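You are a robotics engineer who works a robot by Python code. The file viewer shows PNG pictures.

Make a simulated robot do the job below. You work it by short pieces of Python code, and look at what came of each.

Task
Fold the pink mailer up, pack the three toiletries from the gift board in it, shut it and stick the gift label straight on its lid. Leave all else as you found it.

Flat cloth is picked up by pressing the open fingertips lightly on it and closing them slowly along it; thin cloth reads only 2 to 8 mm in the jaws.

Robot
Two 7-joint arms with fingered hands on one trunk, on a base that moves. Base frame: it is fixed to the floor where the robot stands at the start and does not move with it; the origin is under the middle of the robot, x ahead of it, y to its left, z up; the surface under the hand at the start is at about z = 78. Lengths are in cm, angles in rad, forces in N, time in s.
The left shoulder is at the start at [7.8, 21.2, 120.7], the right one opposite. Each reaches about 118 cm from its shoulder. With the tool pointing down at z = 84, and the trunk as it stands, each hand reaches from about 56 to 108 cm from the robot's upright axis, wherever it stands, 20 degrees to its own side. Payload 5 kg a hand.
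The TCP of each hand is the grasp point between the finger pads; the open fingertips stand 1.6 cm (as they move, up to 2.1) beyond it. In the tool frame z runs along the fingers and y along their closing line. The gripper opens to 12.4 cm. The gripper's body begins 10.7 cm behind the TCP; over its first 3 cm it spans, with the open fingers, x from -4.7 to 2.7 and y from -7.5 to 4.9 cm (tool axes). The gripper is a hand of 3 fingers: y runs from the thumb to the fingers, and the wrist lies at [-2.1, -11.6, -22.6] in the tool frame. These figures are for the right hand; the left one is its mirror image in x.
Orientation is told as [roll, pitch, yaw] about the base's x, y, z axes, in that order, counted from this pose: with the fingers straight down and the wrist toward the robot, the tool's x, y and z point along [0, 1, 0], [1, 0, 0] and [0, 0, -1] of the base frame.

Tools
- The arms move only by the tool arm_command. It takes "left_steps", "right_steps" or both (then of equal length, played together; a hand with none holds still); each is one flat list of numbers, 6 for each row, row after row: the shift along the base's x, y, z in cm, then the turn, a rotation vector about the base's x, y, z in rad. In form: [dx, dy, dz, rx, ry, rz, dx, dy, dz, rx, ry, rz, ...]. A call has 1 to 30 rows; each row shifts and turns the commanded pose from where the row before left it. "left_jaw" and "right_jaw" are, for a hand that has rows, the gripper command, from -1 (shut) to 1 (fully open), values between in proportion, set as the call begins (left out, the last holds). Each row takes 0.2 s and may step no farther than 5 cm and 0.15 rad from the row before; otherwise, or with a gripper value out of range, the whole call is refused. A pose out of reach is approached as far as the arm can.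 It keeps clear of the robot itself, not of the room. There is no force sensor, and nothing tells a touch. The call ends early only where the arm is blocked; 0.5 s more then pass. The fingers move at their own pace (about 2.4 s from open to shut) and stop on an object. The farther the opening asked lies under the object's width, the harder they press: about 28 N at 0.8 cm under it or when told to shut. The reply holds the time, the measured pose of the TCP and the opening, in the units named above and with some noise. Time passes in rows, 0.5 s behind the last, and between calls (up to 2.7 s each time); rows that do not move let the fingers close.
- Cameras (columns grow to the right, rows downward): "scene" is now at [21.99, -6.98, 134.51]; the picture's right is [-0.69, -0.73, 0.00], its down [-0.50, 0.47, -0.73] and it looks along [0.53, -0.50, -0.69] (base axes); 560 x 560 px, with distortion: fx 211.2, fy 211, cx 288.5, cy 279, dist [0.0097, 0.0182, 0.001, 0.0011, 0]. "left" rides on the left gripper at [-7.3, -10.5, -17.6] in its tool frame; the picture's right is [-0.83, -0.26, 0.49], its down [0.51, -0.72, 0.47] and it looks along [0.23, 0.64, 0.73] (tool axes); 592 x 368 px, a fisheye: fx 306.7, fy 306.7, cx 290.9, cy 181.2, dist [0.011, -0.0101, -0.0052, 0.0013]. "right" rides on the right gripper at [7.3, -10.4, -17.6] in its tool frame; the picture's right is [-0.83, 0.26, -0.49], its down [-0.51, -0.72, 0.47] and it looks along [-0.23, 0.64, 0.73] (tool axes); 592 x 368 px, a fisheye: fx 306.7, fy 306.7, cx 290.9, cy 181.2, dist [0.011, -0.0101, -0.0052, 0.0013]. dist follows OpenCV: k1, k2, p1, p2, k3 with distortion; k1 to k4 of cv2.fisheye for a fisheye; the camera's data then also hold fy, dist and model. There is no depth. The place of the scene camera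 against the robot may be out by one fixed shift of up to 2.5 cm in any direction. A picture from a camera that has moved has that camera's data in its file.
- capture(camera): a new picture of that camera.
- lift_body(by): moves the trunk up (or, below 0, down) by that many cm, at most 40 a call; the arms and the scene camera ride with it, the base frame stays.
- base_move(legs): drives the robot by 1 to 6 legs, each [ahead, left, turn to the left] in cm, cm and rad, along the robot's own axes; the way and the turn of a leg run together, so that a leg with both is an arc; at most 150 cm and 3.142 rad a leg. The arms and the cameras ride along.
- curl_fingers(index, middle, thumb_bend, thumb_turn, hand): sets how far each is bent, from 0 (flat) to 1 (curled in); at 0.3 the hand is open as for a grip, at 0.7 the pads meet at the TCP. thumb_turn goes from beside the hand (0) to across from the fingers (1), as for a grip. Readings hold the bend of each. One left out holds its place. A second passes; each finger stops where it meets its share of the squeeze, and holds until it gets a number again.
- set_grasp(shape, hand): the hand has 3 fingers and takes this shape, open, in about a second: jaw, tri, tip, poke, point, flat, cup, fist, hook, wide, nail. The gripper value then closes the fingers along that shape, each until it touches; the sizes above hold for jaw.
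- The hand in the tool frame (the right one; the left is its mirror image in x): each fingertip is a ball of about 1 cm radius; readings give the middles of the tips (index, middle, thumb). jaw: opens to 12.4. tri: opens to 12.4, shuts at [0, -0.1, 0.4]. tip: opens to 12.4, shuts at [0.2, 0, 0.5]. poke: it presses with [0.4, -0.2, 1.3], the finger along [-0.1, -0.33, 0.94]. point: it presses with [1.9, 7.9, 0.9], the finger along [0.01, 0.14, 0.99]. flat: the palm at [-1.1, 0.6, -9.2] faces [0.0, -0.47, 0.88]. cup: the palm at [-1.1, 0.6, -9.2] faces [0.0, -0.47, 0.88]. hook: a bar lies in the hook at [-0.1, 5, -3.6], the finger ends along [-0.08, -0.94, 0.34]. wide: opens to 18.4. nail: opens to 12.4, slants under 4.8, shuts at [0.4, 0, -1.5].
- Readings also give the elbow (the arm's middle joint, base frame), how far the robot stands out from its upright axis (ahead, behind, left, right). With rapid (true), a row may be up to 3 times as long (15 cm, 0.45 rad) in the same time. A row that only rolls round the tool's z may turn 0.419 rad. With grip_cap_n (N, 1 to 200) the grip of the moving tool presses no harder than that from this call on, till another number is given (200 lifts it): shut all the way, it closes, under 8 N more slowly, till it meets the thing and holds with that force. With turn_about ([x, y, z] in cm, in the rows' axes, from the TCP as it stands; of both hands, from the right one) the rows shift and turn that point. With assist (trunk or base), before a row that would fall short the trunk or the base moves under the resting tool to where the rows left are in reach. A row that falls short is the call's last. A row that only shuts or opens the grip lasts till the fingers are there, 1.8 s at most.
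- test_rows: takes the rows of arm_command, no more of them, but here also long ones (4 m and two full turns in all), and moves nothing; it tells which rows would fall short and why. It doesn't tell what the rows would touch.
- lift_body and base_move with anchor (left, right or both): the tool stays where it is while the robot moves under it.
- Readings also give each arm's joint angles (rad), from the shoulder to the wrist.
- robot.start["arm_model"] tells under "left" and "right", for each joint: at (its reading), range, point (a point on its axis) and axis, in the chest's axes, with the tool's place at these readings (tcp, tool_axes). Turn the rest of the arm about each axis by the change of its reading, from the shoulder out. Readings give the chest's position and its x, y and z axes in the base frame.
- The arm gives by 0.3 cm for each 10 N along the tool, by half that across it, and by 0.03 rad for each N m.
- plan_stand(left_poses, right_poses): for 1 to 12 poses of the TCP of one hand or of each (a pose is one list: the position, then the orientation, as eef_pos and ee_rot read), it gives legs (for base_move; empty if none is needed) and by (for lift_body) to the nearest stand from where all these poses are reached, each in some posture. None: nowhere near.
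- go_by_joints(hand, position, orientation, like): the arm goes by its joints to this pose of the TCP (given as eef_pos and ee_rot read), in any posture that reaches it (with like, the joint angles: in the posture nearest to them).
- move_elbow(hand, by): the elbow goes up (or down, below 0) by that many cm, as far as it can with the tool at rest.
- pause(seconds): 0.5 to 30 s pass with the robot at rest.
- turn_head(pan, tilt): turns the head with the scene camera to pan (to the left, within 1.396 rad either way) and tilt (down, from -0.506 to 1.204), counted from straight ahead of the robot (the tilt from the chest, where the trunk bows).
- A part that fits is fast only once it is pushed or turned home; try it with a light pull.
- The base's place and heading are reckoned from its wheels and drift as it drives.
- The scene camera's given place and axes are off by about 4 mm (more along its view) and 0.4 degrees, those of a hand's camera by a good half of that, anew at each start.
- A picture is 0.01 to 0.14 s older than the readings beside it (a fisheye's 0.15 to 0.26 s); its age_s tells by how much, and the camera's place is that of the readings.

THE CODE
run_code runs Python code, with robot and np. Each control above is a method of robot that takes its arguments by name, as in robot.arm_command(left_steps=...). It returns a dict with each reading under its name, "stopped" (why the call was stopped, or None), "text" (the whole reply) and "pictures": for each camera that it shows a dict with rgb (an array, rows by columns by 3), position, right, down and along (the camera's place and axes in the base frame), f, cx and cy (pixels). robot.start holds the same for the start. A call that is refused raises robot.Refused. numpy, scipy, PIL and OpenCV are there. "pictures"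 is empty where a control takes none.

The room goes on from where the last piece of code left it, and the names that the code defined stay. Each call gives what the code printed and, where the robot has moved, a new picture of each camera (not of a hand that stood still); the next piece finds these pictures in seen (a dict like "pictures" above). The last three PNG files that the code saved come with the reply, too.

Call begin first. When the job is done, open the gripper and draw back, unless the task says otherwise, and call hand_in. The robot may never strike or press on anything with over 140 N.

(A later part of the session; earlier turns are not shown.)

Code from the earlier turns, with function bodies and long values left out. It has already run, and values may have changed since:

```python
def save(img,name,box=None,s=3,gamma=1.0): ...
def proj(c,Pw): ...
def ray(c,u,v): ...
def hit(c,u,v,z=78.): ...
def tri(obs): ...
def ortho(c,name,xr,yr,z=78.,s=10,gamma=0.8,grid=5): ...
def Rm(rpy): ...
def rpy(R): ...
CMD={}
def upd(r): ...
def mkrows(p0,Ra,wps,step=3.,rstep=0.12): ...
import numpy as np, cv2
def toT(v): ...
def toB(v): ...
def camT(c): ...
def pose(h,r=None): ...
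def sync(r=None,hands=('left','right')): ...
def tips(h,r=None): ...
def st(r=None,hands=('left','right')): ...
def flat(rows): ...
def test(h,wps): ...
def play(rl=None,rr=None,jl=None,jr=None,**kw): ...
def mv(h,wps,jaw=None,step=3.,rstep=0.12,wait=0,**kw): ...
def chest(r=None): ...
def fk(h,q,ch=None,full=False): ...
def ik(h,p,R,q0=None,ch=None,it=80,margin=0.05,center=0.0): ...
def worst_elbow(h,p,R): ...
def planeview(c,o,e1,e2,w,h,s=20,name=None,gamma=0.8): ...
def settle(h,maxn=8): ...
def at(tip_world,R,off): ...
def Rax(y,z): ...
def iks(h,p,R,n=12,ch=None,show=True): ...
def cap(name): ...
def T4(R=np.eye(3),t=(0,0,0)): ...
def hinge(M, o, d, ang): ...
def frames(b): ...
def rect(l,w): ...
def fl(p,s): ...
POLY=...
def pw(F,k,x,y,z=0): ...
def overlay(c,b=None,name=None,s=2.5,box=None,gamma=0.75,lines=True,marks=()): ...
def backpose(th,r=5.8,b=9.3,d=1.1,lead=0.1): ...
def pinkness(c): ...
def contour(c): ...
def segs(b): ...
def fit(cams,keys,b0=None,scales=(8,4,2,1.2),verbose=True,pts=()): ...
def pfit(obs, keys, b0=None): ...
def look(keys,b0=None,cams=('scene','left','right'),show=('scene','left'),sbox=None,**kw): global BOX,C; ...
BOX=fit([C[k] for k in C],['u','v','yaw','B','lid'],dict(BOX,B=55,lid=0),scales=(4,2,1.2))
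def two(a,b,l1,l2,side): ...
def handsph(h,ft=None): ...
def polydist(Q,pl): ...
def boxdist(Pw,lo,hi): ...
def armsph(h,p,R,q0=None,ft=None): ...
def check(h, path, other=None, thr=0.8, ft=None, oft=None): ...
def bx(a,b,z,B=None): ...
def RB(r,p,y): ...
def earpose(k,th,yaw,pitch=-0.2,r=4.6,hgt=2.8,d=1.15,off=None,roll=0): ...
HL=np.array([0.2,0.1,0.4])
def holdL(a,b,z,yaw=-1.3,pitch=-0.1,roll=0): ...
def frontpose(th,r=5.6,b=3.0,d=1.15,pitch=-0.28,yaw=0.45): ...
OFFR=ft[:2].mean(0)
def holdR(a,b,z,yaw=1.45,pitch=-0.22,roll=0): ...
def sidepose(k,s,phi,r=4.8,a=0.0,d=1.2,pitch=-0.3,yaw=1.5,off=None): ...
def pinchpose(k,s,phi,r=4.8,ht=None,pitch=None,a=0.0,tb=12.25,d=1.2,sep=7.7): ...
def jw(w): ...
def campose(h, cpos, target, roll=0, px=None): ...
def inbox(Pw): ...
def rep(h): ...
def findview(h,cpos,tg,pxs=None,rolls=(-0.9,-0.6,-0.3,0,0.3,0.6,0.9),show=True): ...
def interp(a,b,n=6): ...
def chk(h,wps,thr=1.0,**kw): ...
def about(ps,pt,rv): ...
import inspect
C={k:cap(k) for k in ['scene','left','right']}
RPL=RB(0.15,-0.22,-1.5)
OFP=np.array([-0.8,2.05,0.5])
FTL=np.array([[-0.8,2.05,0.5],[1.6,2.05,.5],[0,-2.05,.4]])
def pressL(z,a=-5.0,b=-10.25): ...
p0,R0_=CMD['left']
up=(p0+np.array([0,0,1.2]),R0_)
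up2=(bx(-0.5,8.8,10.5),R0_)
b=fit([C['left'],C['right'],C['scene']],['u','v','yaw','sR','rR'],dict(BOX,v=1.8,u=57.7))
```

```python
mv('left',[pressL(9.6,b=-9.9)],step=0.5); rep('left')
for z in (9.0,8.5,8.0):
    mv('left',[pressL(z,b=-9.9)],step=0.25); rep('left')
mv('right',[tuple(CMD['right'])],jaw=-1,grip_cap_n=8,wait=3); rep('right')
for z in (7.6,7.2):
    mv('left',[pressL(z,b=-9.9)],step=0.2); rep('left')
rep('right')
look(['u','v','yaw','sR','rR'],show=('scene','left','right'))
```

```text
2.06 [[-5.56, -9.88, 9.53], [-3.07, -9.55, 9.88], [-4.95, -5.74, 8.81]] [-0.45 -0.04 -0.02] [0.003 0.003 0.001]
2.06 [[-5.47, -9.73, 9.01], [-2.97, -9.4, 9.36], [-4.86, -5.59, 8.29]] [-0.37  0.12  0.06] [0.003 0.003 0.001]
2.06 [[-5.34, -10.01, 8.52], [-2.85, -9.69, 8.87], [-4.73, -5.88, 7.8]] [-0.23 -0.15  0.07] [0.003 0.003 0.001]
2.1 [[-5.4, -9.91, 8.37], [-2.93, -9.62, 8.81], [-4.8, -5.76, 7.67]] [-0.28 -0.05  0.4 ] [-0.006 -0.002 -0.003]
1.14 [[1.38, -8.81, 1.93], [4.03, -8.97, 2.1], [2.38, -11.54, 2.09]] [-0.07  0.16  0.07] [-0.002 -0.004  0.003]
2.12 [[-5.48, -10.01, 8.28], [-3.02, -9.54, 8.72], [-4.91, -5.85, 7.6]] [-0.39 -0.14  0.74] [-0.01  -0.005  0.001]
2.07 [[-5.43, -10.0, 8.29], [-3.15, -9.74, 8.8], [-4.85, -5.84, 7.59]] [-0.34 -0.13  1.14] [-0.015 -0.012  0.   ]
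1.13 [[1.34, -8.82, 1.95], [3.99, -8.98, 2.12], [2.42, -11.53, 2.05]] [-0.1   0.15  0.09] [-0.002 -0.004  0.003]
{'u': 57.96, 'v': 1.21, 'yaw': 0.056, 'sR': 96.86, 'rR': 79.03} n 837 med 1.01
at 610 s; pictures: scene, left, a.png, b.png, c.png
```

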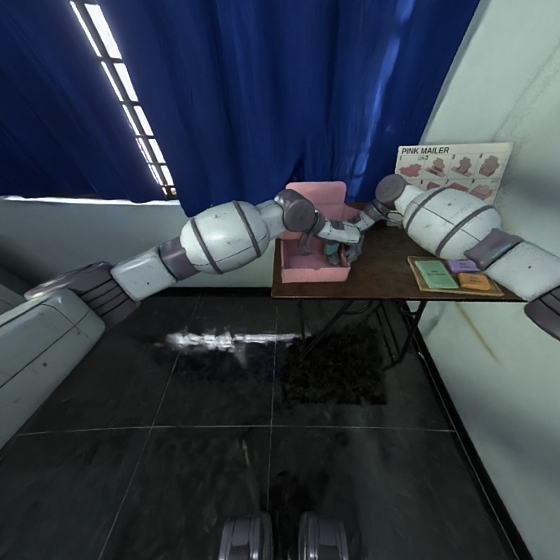

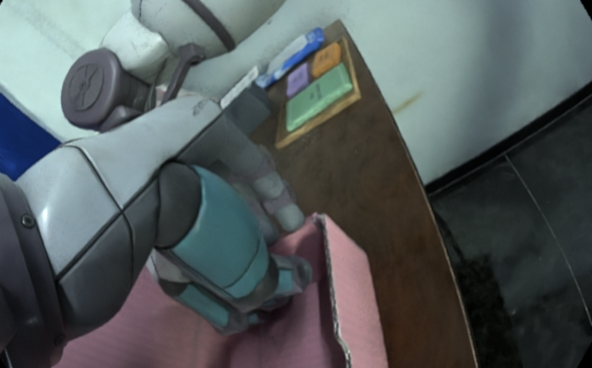

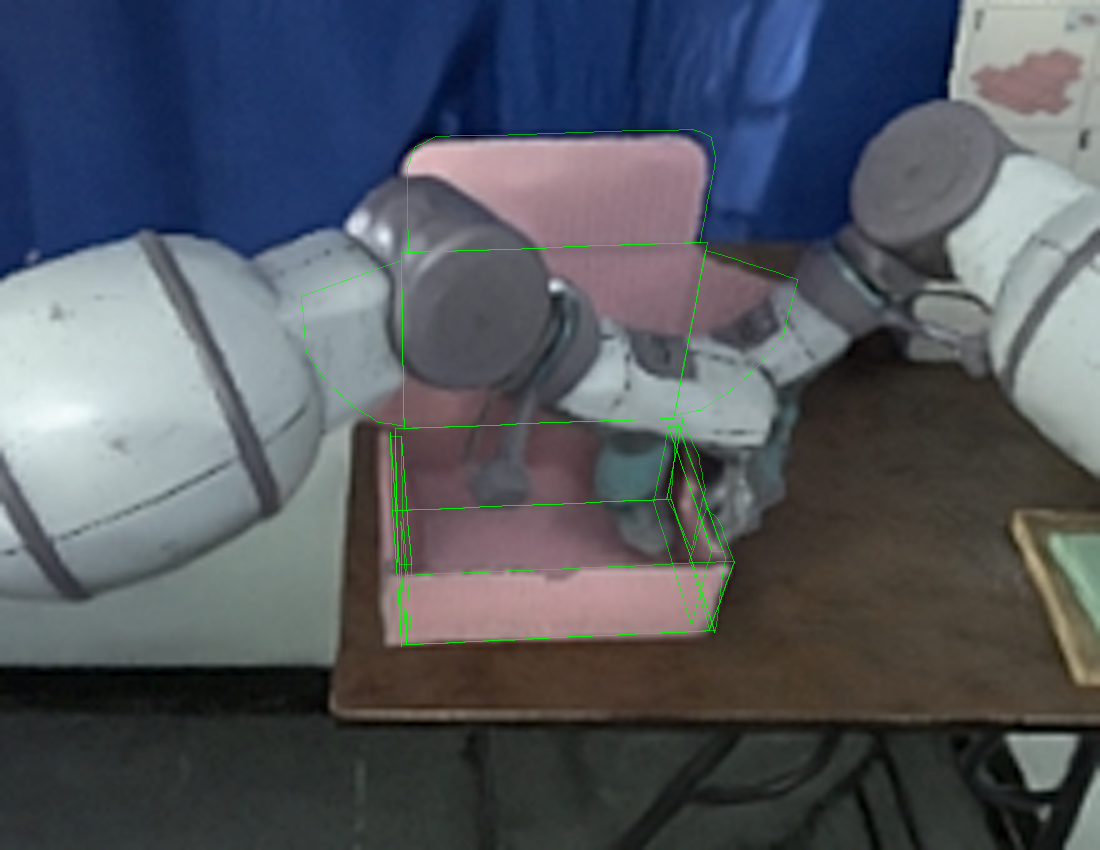

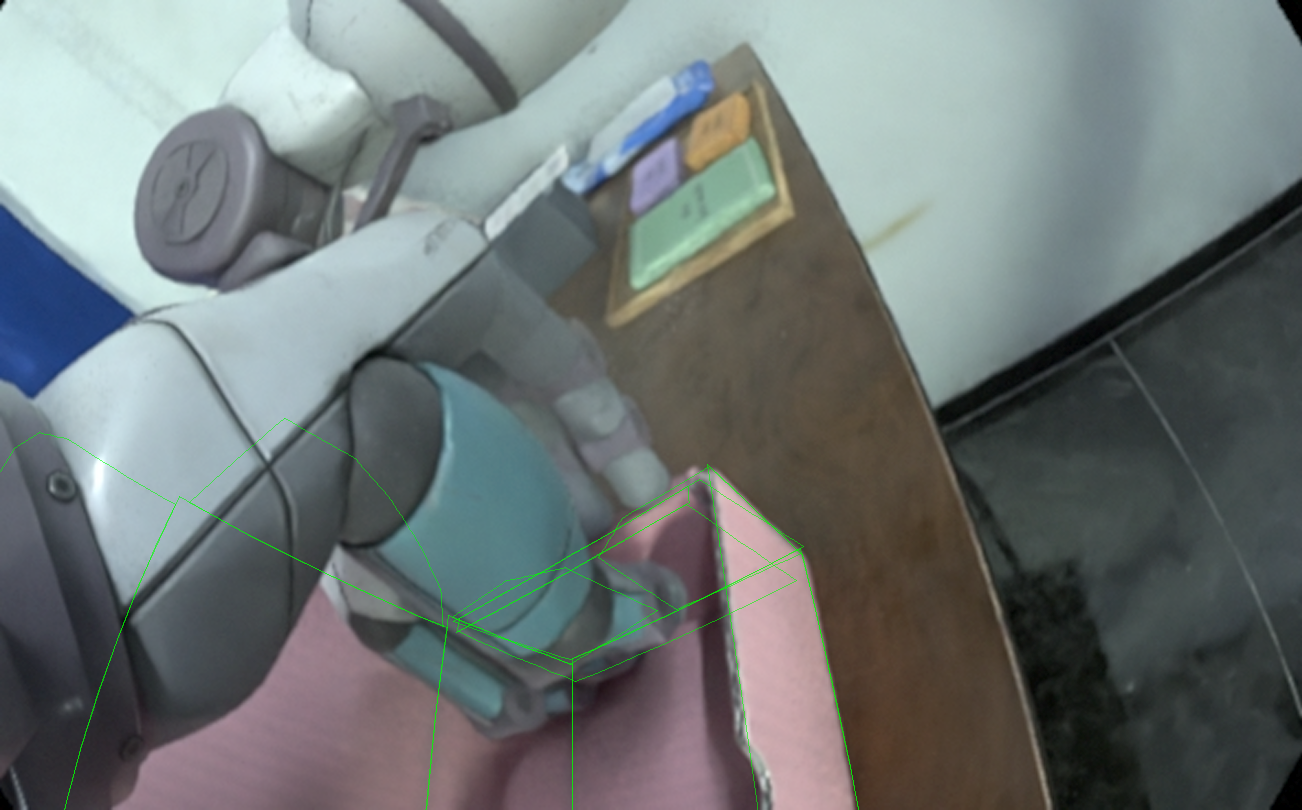

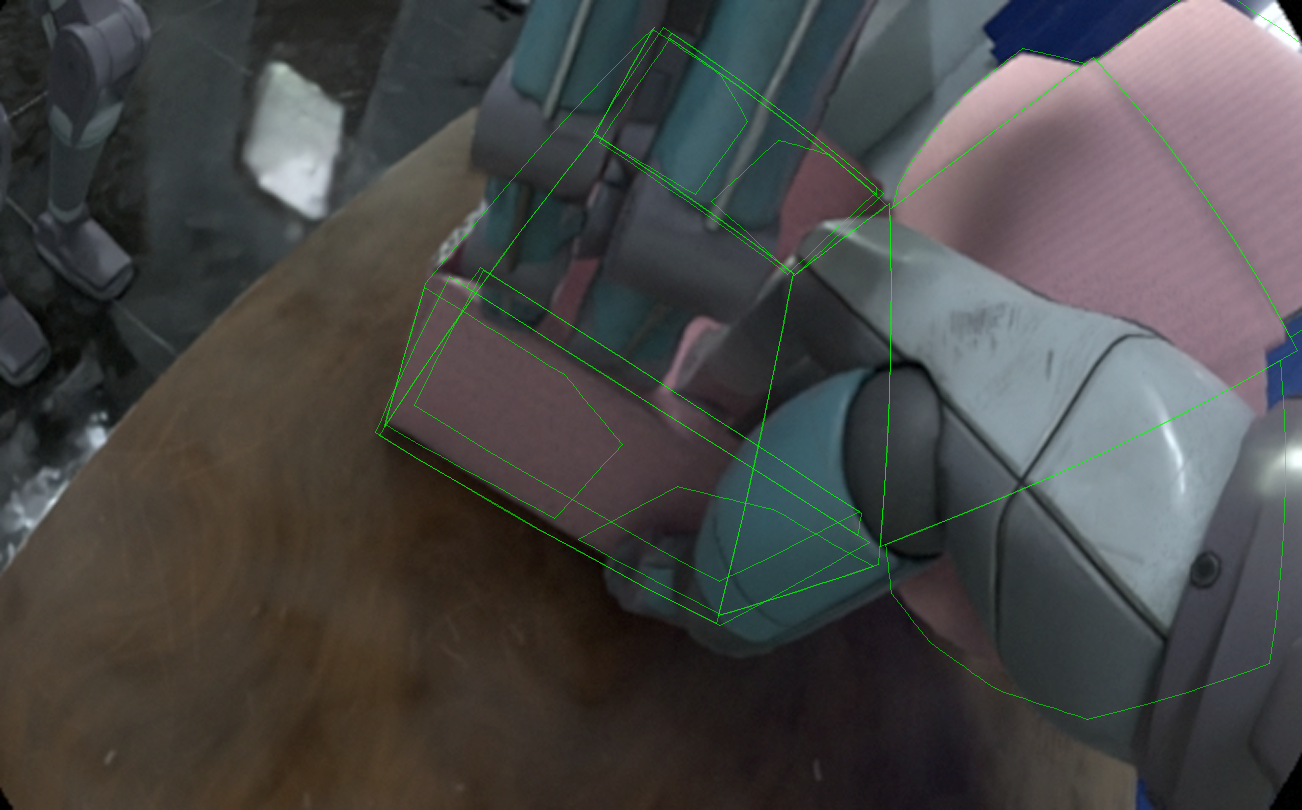

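```python
BOX.update(u=57.83,v=1.6,yaw=0.062,sR=90,rR=90,iR=90)
def pressL(z,a=-5.0,b=-10.25): return at(bx(a,b,z),RPL,OFP)
p0,R0_=CMD['left']
mv('left',[(p0+np.array([0,0,1.5]),R0_)],step=0.4)
mv('left',[(p0+np.array([-0.5,0,4]),R0_),(bx(-3.0,6,14),RPL)],step=2)
mv('right',[(CMD['right'][0]+np.array([0,0.5,0]),None)],jaw=jw(5.0),grip_cap_n=200,step=0.2); settle('right'); rep('right')
look(['u','v','yaw','sR','rR','iR'],show=('scene','left','right'))
```

```text
5.11 [[1.71, -6.89, 1.73], [4.21, -6.89, 1.84], [2.64, -13.85, 1.99]] [ 0.09  0.12 -0.01] [-0.002 -0.004  0.003]
{'u': 58.26, 'v': 1.54, 'yaw': 0.043, 'sR': 96.53, 'rR': 15.97, 'iR': 141.94} n 912 med 1.06
at 617 s; pictures: scene, right, left, a.png, b.png, c.png
```

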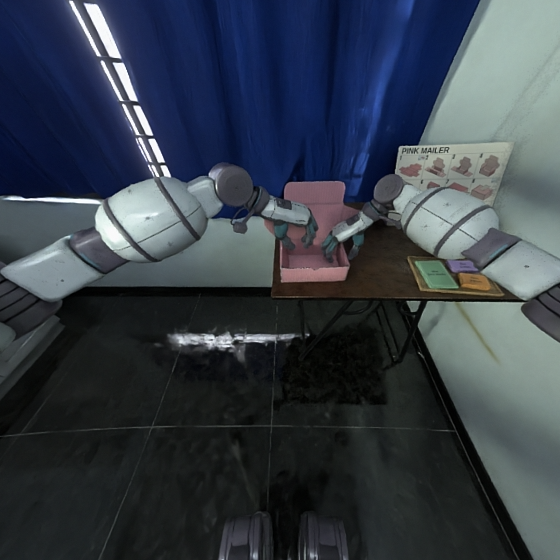

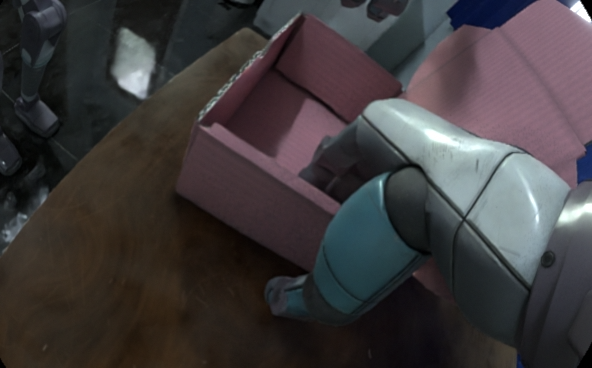

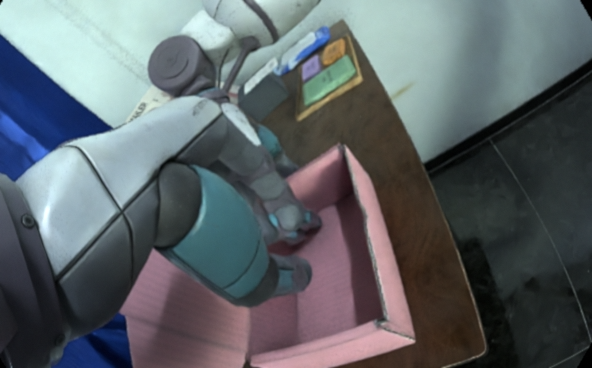

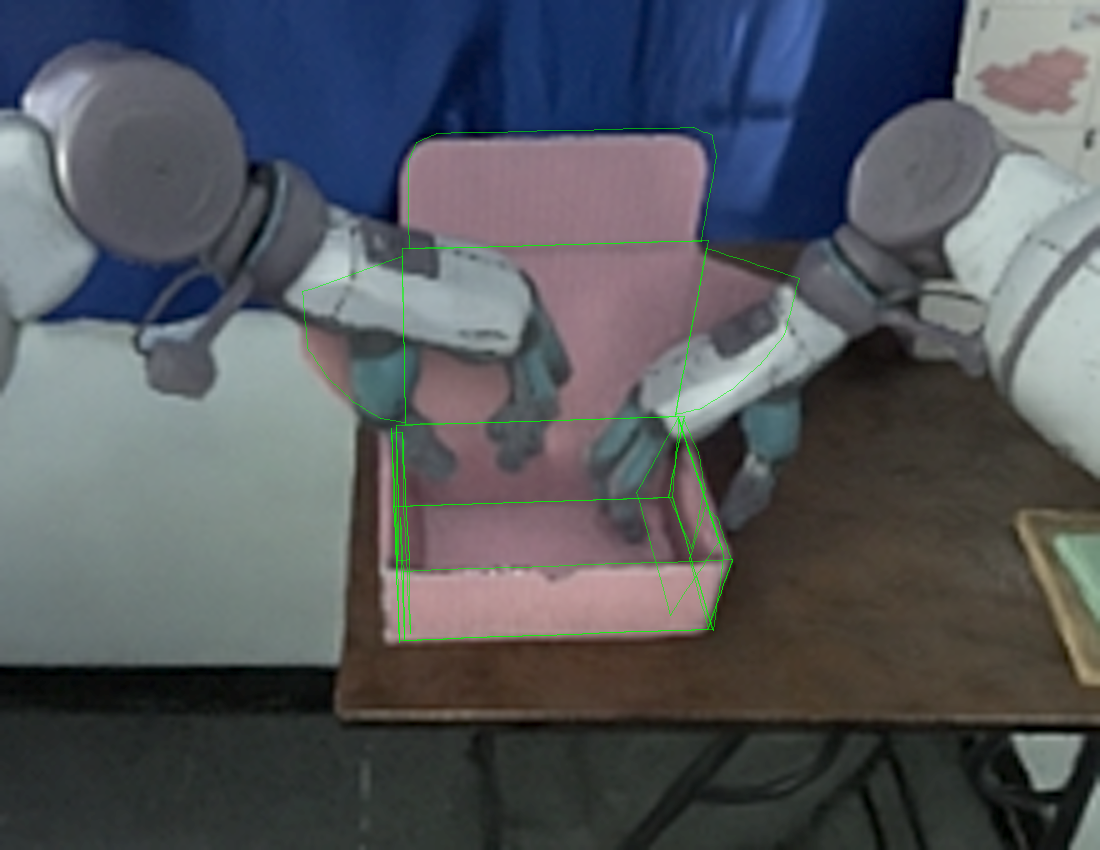

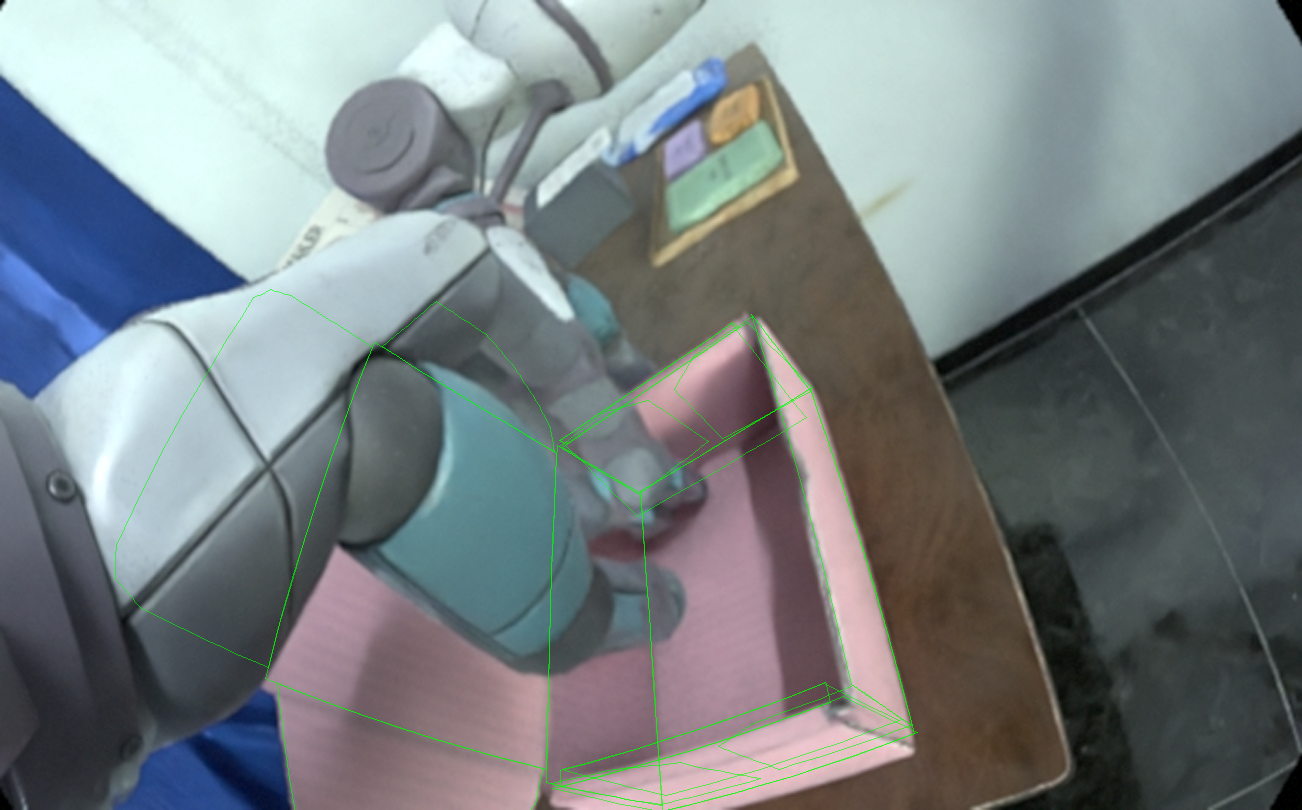

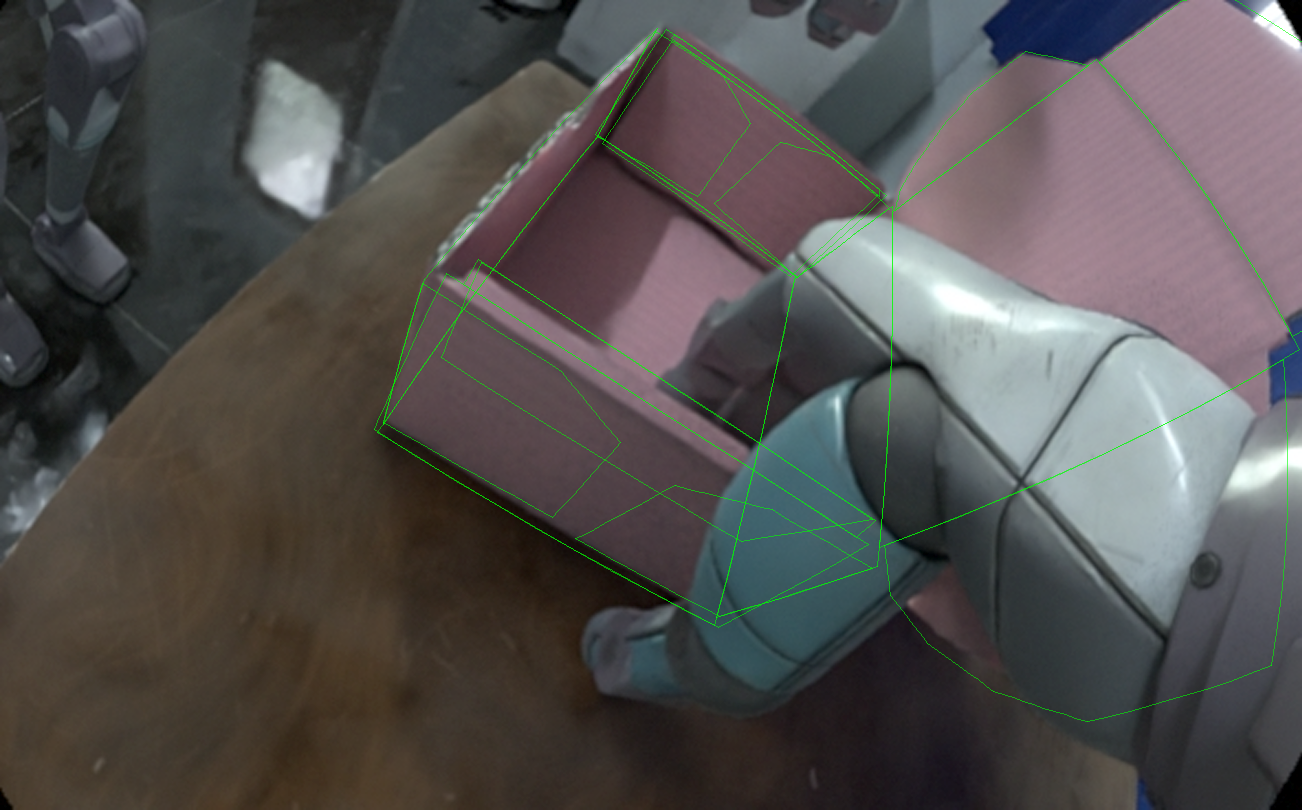

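```python
BOX.update(u=57.9,v=2.0,yaw=0.05,sR=90,rR=90,iR=90)
p0,R0_=CMD['right']
mv('right',[(p0+np.array([-1.5,0,3]),None),(p0+np.array([-2.5,0,11]),None)],step=1.5)
mv('right',[(bx(0,-15,14),RB(0.1,-0.1,np.pi/2))],step=2.5)
mv('left',[(bx(0,15,14),RB(0.1,-0.1,-np.pi/2))],step=2.5)
look(['u','v','yaw','F','B','lid','sR','sL'],show=('scene','left','right'))
```

```text
{'u': 57.5, 'v': 1.95, 'yaw': 0.04, 'F': 92.23, 'B': 68.41, 'lid': 20.99, 'sR': 91.58, 'sL': 85.9} n 743 med 0.51
at 621 s; pictures: scene, right, left, a.png, b.png, c.png
```

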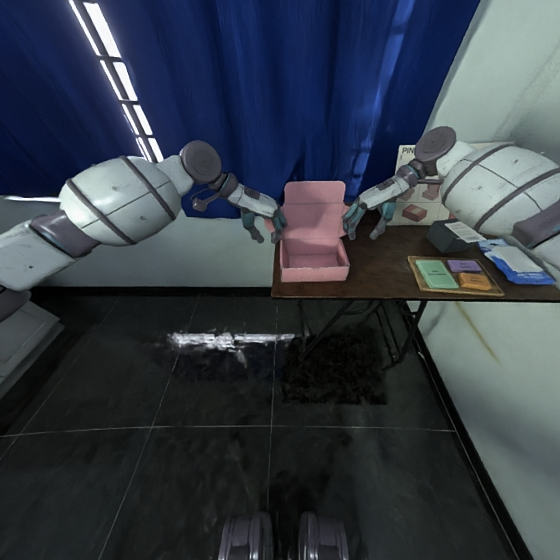

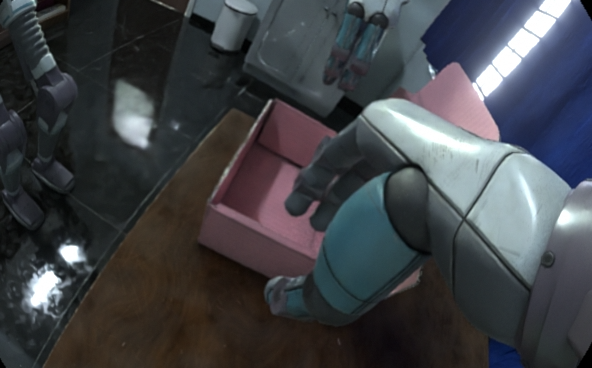

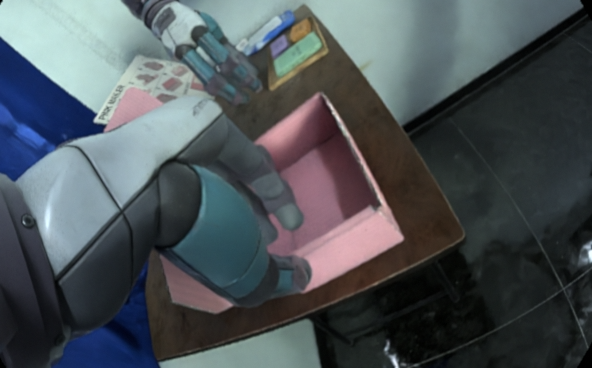

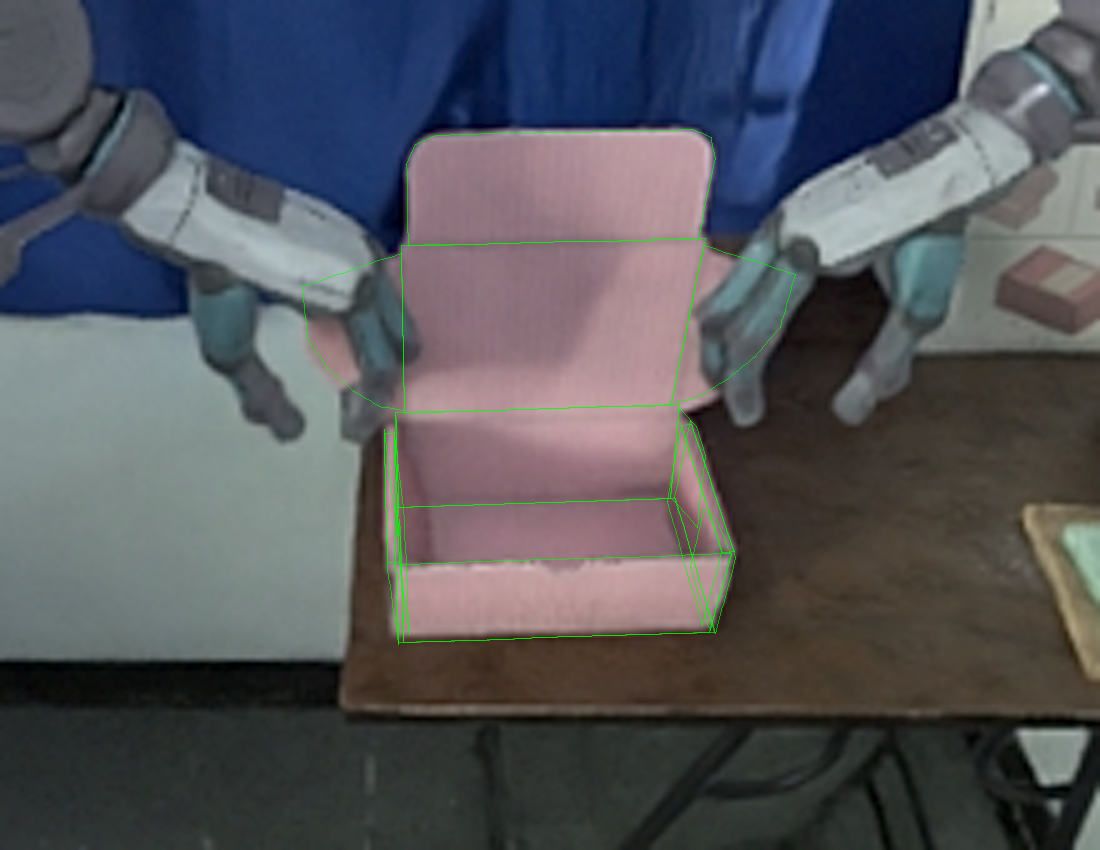

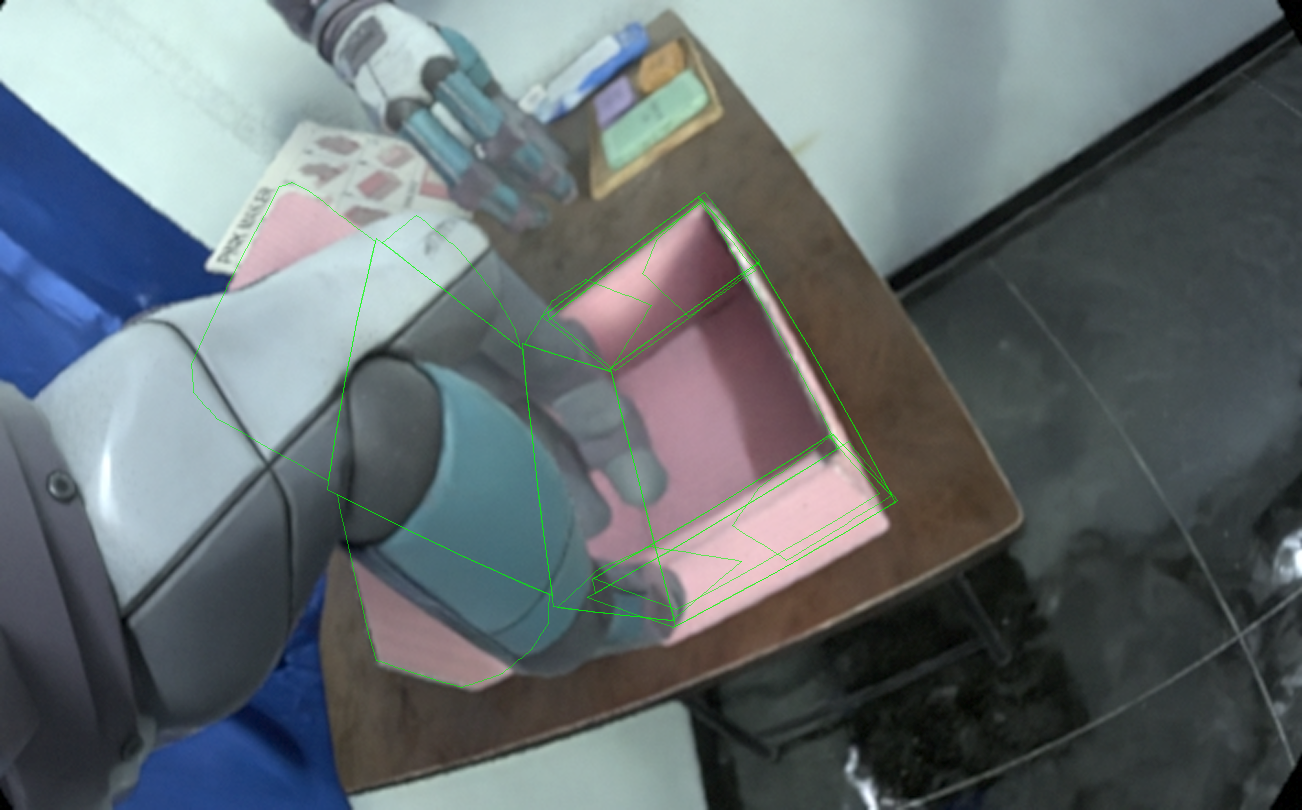

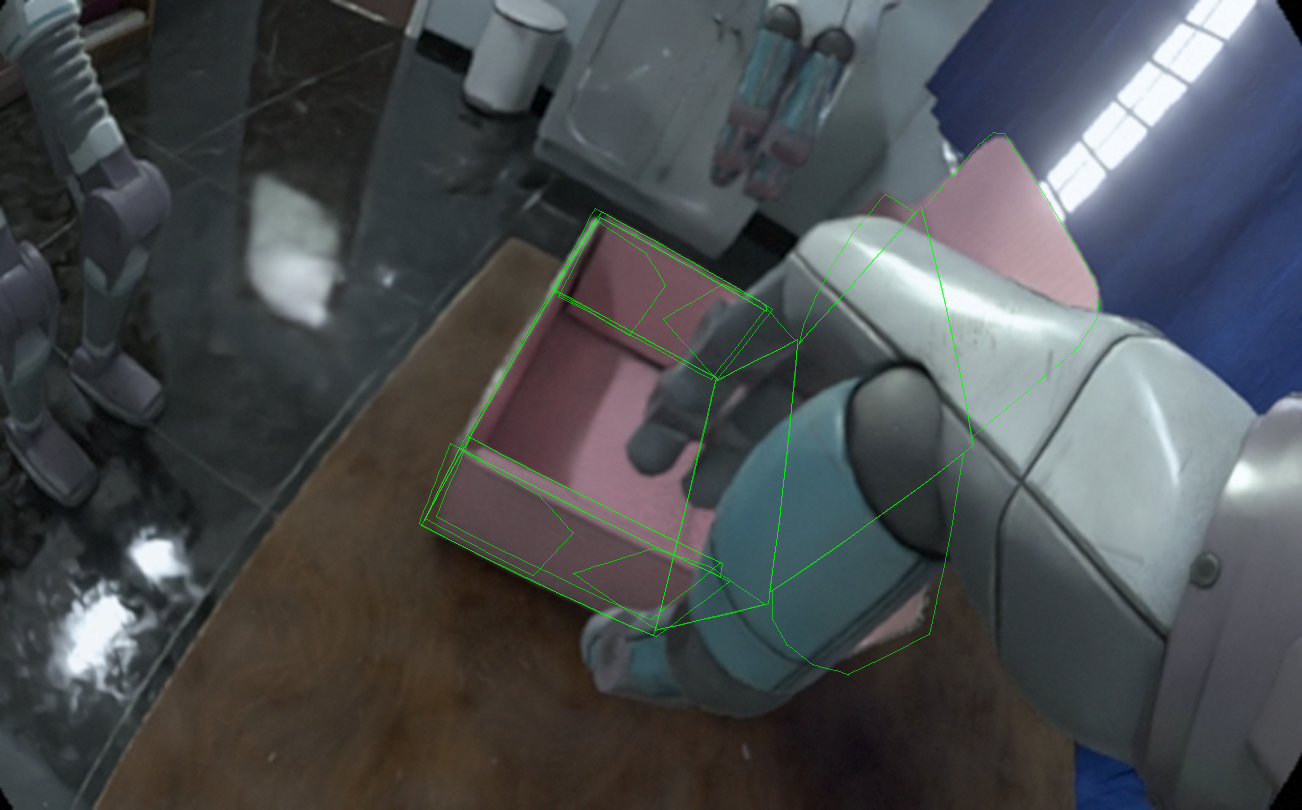

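```python
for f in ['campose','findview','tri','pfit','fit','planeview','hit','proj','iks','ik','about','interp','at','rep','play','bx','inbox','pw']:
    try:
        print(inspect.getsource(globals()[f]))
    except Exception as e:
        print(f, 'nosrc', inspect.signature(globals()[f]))
print({k:np.round(v,2).tolist() for k,v in POLY.items()})
F=frames(dict(BOX,u=0,v=0,yaw=0,z=0,F=90,B=90,lid=0,sL=90,sR=90))
for k in F: print(k,np.round(F[k][:3,3],2),np.round(F[k][:3,:3].T,1).tolist())
```

```text
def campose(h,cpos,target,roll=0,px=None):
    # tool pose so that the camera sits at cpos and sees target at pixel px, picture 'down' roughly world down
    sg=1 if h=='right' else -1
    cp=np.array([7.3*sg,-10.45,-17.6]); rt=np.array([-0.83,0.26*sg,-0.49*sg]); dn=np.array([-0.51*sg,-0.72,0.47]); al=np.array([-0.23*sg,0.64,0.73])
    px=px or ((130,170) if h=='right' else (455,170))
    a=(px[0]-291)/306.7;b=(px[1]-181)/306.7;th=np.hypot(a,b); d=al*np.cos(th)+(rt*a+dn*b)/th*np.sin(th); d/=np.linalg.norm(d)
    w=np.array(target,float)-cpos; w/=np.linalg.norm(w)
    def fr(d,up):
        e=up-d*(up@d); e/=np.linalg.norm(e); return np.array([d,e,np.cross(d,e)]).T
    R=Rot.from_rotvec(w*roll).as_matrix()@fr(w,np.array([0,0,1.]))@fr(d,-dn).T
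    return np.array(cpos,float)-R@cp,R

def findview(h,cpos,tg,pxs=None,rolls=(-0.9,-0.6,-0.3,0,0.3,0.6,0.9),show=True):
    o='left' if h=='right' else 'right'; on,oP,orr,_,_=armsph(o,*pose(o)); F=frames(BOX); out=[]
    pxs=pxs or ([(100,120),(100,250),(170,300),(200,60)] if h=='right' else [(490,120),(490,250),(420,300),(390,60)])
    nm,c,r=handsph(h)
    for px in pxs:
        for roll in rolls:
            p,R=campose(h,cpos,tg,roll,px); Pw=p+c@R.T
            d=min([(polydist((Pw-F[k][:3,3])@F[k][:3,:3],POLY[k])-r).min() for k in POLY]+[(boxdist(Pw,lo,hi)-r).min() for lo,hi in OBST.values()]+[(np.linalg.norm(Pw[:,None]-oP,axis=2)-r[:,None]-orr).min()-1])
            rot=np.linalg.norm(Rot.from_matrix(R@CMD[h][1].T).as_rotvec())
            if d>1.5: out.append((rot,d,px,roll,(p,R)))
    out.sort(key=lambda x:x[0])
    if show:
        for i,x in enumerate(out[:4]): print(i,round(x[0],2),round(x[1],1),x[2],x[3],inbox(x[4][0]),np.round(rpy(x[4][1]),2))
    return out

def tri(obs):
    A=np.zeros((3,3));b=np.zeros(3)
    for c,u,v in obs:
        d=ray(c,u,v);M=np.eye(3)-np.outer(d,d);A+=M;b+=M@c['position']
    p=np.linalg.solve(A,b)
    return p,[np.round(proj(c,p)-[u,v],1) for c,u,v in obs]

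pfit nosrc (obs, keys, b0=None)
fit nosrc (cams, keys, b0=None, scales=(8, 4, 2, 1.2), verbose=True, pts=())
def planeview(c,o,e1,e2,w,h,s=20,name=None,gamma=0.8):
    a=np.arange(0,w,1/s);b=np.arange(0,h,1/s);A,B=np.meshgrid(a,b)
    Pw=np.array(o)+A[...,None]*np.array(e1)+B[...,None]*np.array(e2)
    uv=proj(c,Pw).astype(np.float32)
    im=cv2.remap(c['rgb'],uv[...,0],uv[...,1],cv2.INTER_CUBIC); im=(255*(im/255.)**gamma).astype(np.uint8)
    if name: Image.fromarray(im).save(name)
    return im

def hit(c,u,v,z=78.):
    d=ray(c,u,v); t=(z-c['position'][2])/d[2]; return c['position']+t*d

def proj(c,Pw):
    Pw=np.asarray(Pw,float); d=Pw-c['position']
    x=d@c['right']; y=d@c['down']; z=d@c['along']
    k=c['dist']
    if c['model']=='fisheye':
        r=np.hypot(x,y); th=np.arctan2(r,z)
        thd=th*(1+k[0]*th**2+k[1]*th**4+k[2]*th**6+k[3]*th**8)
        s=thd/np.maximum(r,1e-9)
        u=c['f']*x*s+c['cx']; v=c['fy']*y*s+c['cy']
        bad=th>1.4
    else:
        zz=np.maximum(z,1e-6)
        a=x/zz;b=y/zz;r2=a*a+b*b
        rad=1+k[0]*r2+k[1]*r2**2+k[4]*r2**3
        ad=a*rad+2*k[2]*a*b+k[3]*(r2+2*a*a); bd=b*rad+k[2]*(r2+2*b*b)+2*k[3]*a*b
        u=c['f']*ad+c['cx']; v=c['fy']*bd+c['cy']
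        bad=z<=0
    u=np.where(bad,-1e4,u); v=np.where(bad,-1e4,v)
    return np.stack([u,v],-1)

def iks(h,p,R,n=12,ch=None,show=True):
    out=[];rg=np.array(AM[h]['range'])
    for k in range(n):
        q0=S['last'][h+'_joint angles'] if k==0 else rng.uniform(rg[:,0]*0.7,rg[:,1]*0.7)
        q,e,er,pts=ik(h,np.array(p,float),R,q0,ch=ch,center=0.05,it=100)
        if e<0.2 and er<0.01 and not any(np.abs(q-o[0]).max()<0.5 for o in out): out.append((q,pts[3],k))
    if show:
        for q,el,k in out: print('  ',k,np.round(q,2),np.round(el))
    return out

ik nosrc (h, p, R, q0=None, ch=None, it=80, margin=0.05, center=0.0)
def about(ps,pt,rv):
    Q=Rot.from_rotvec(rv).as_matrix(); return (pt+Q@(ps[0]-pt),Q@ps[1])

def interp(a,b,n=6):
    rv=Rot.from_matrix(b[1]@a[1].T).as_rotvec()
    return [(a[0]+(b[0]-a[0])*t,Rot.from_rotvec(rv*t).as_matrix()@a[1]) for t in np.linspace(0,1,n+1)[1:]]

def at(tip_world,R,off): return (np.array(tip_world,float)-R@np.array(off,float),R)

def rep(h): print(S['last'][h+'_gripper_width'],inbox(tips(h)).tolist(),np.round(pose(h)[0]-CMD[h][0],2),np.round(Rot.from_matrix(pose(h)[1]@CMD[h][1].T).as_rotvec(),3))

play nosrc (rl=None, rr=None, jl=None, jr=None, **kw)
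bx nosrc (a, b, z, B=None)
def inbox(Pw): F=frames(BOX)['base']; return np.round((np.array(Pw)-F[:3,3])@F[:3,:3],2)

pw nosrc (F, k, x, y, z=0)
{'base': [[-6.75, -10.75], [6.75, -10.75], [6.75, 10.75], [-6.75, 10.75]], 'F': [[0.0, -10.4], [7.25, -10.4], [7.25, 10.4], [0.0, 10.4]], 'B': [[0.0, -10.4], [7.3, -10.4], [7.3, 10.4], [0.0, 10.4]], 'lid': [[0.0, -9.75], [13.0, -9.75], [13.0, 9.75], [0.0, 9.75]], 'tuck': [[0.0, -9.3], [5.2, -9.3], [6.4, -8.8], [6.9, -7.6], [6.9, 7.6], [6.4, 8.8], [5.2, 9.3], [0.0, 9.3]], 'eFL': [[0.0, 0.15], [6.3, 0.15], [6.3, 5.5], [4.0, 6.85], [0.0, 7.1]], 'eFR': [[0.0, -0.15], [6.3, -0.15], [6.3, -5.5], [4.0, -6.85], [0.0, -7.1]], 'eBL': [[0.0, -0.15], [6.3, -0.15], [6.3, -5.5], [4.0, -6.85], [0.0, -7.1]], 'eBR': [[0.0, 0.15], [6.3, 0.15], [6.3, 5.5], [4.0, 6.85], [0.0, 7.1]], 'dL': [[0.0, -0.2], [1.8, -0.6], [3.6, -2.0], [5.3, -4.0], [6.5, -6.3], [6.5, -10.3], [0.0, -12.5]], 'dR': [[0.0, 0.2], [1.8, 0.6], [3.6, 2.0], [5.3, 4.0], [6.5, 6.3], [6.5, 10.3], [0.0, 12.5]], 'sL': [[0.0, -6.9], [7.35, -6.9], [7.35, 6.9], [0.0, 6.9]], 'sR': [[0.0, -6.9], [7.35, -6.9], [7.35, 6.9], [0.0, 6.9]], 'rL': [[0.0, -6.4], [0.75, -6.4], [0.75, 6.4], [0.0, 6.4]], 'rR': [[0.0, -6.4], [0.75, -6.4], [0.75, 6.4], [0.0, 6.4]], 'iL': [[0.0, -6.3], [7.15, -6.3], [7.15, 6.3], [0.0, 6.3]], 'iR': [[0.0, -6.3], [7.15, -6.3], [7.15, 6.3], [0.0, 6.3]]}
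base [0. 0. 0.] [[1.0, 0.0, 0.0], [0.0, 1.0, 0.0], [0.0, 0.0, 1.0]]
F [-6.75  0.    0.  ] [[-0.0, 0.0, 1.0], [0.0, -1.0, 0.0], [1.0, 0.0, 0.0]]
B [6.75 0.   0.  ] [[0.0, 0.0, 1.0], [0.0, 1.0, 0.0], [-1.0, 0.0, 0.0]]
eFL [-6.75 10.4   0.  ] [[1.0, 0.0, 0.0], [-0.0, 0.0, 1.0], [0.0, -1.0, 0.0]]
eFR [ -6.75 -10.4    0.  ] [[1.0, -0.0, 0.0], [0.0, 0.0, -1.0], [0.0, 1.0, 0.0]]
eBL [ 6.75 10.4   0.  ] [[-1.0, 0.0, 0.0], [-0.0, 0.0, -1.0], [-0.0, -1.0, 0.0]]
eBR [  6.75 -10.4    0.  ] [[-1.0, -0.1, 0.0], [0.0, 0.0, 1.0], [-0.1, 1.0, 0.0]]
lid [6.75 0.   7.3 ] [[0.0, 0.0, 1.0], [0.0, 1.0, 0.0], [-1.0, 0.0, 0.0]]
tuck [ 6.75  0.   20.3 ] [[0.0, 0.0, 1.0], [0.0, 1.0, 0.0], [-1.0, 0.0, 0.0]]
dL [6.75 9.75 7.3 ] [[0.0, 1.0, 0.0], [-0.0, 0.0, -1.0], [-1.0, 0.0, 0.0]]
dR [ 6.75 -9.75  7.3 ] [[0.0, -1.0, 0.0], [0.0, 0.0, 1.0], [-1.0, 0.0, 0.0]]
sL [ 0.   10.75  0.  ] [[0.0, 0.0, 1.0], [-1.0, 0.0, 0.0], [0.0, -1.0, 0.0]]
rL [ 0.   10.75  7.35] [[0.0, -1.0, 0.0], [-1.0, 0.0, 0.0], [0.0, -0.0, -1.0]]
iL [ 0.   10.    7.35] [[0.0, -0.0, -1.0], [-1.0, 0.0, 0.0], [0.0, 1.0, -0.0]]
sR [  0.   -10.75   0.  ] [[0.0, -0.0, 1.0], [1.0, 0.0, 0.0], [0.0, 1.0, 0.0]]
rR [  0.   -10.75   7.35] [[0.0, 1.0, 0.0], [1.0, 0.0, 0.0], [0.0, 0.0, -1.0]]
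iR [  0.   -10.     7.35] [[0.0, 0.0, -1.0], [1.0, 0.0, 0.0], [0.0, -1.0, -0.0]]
at 621 s; pictures: none, as the robot has not moved
```

```python
BOX.update(u=58.0,v=2.1,yaw=0.04,F=88,B=86,lid=0,sR=90,sL=90)
vl=findview('left',bx(-14,14,26),bx(2,0,8))
vr=findview('right',bx(-14,-16,26),bx(2,0,8))
for h,v in (('left',vl),('right',vr)):
    for i in range(2):
        print(h,i,worst_elbow(h,*v[i][4])); chk(h,[v[i][4]],thr=1.5)
```

```text
0 0.98 1.7 (390, 60) 0.6 [ 1.21 17.42 10.86] [ 0.25 -0.01 -0.56]
1 1.16 3.2 (390, 60) 0.3 [-1.94 17.23  8.22] [ 0.03  0.04 -0.37]
2 1.28 2.0 (490, 120) 0.3 [ 3.05 18.66 13.36] [ 0.13 -0.3  -0.26]
3 1.37 2.8 (390, 60) 0 [-5.3  15.99  6.19] [-0.18  0.13 -0.19]
0 0.81 1.9 (170, 300) -0.9 [ 2.89 -3.48 20.51] [-0.28 -0.65  1.28]
1 1.11 2.3 (200, 60) -0.3 [ -1.74 -17.7    8.14] [0.   0.02 0.53]
2 1.29 2.8 (200, 60) 0 [ -5.1  -16.54   6.18] [0.22 0.11 0.36]
3 1.45 3.6 (100, 120) 0 [  0.41 -19.48  10.11] [ 0.1  -0.2   0.18]
left 0 (np.float64(-7.1), np.float64(60.0))
  clear:  | q [ 1.66  0.69 -1.23  1.88  0.74 -1.27  0.52]
left 1 (np.float64(-6.6), np.float64(59.4))
  clear:  | q [ 1.61  0.72 -1.21  1.9   0.82 -1.27  0.75]
right 0 (np.float64(-48.5), np.float64(64.6))
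  clear:  | q [ 1.35  0.88 -0.78  1.75  1.88 -0.63 -0.96]
right 1 (np.float64(-49.7), np.float64(63.0))
  clear:  | q [ 1.56  1.03 -1.13  1.79  1.2  -1.    0.2 ]
at 621 s; pictures: none, as the robot has not moved
```

```python
wl=vl[1][4]; wr=vr[1][4]
wl=(wl[0]+np.array([-1,0,2.]),wl[1]); wr=(wr[0]+np.array([-1,0,2.]),wr[1])
mv('left',[wl],step=2.5); mv('right',[wr],step=2.5)
upd(robot.pause(seconds=0.5))
M1={k:cap(k) for k in ['scene','left','right']}
BOX=fit(list(M1.values()),['u','v','yaw','F','B','lid'],BOX)
overlay(M1['left'],name='a.png',s=2.4); overlay(M1['right'],name='b.png',s=2.4)
```

```text
{'u': 58.23, 'v': 2.04, 'yaw': 0.029, 'F': 85.53, 'B': 90.67, 'lid': -7.18} n 1067 med 0.68
at 626 s; pictures: scene, right, left, a.png, b.png
```

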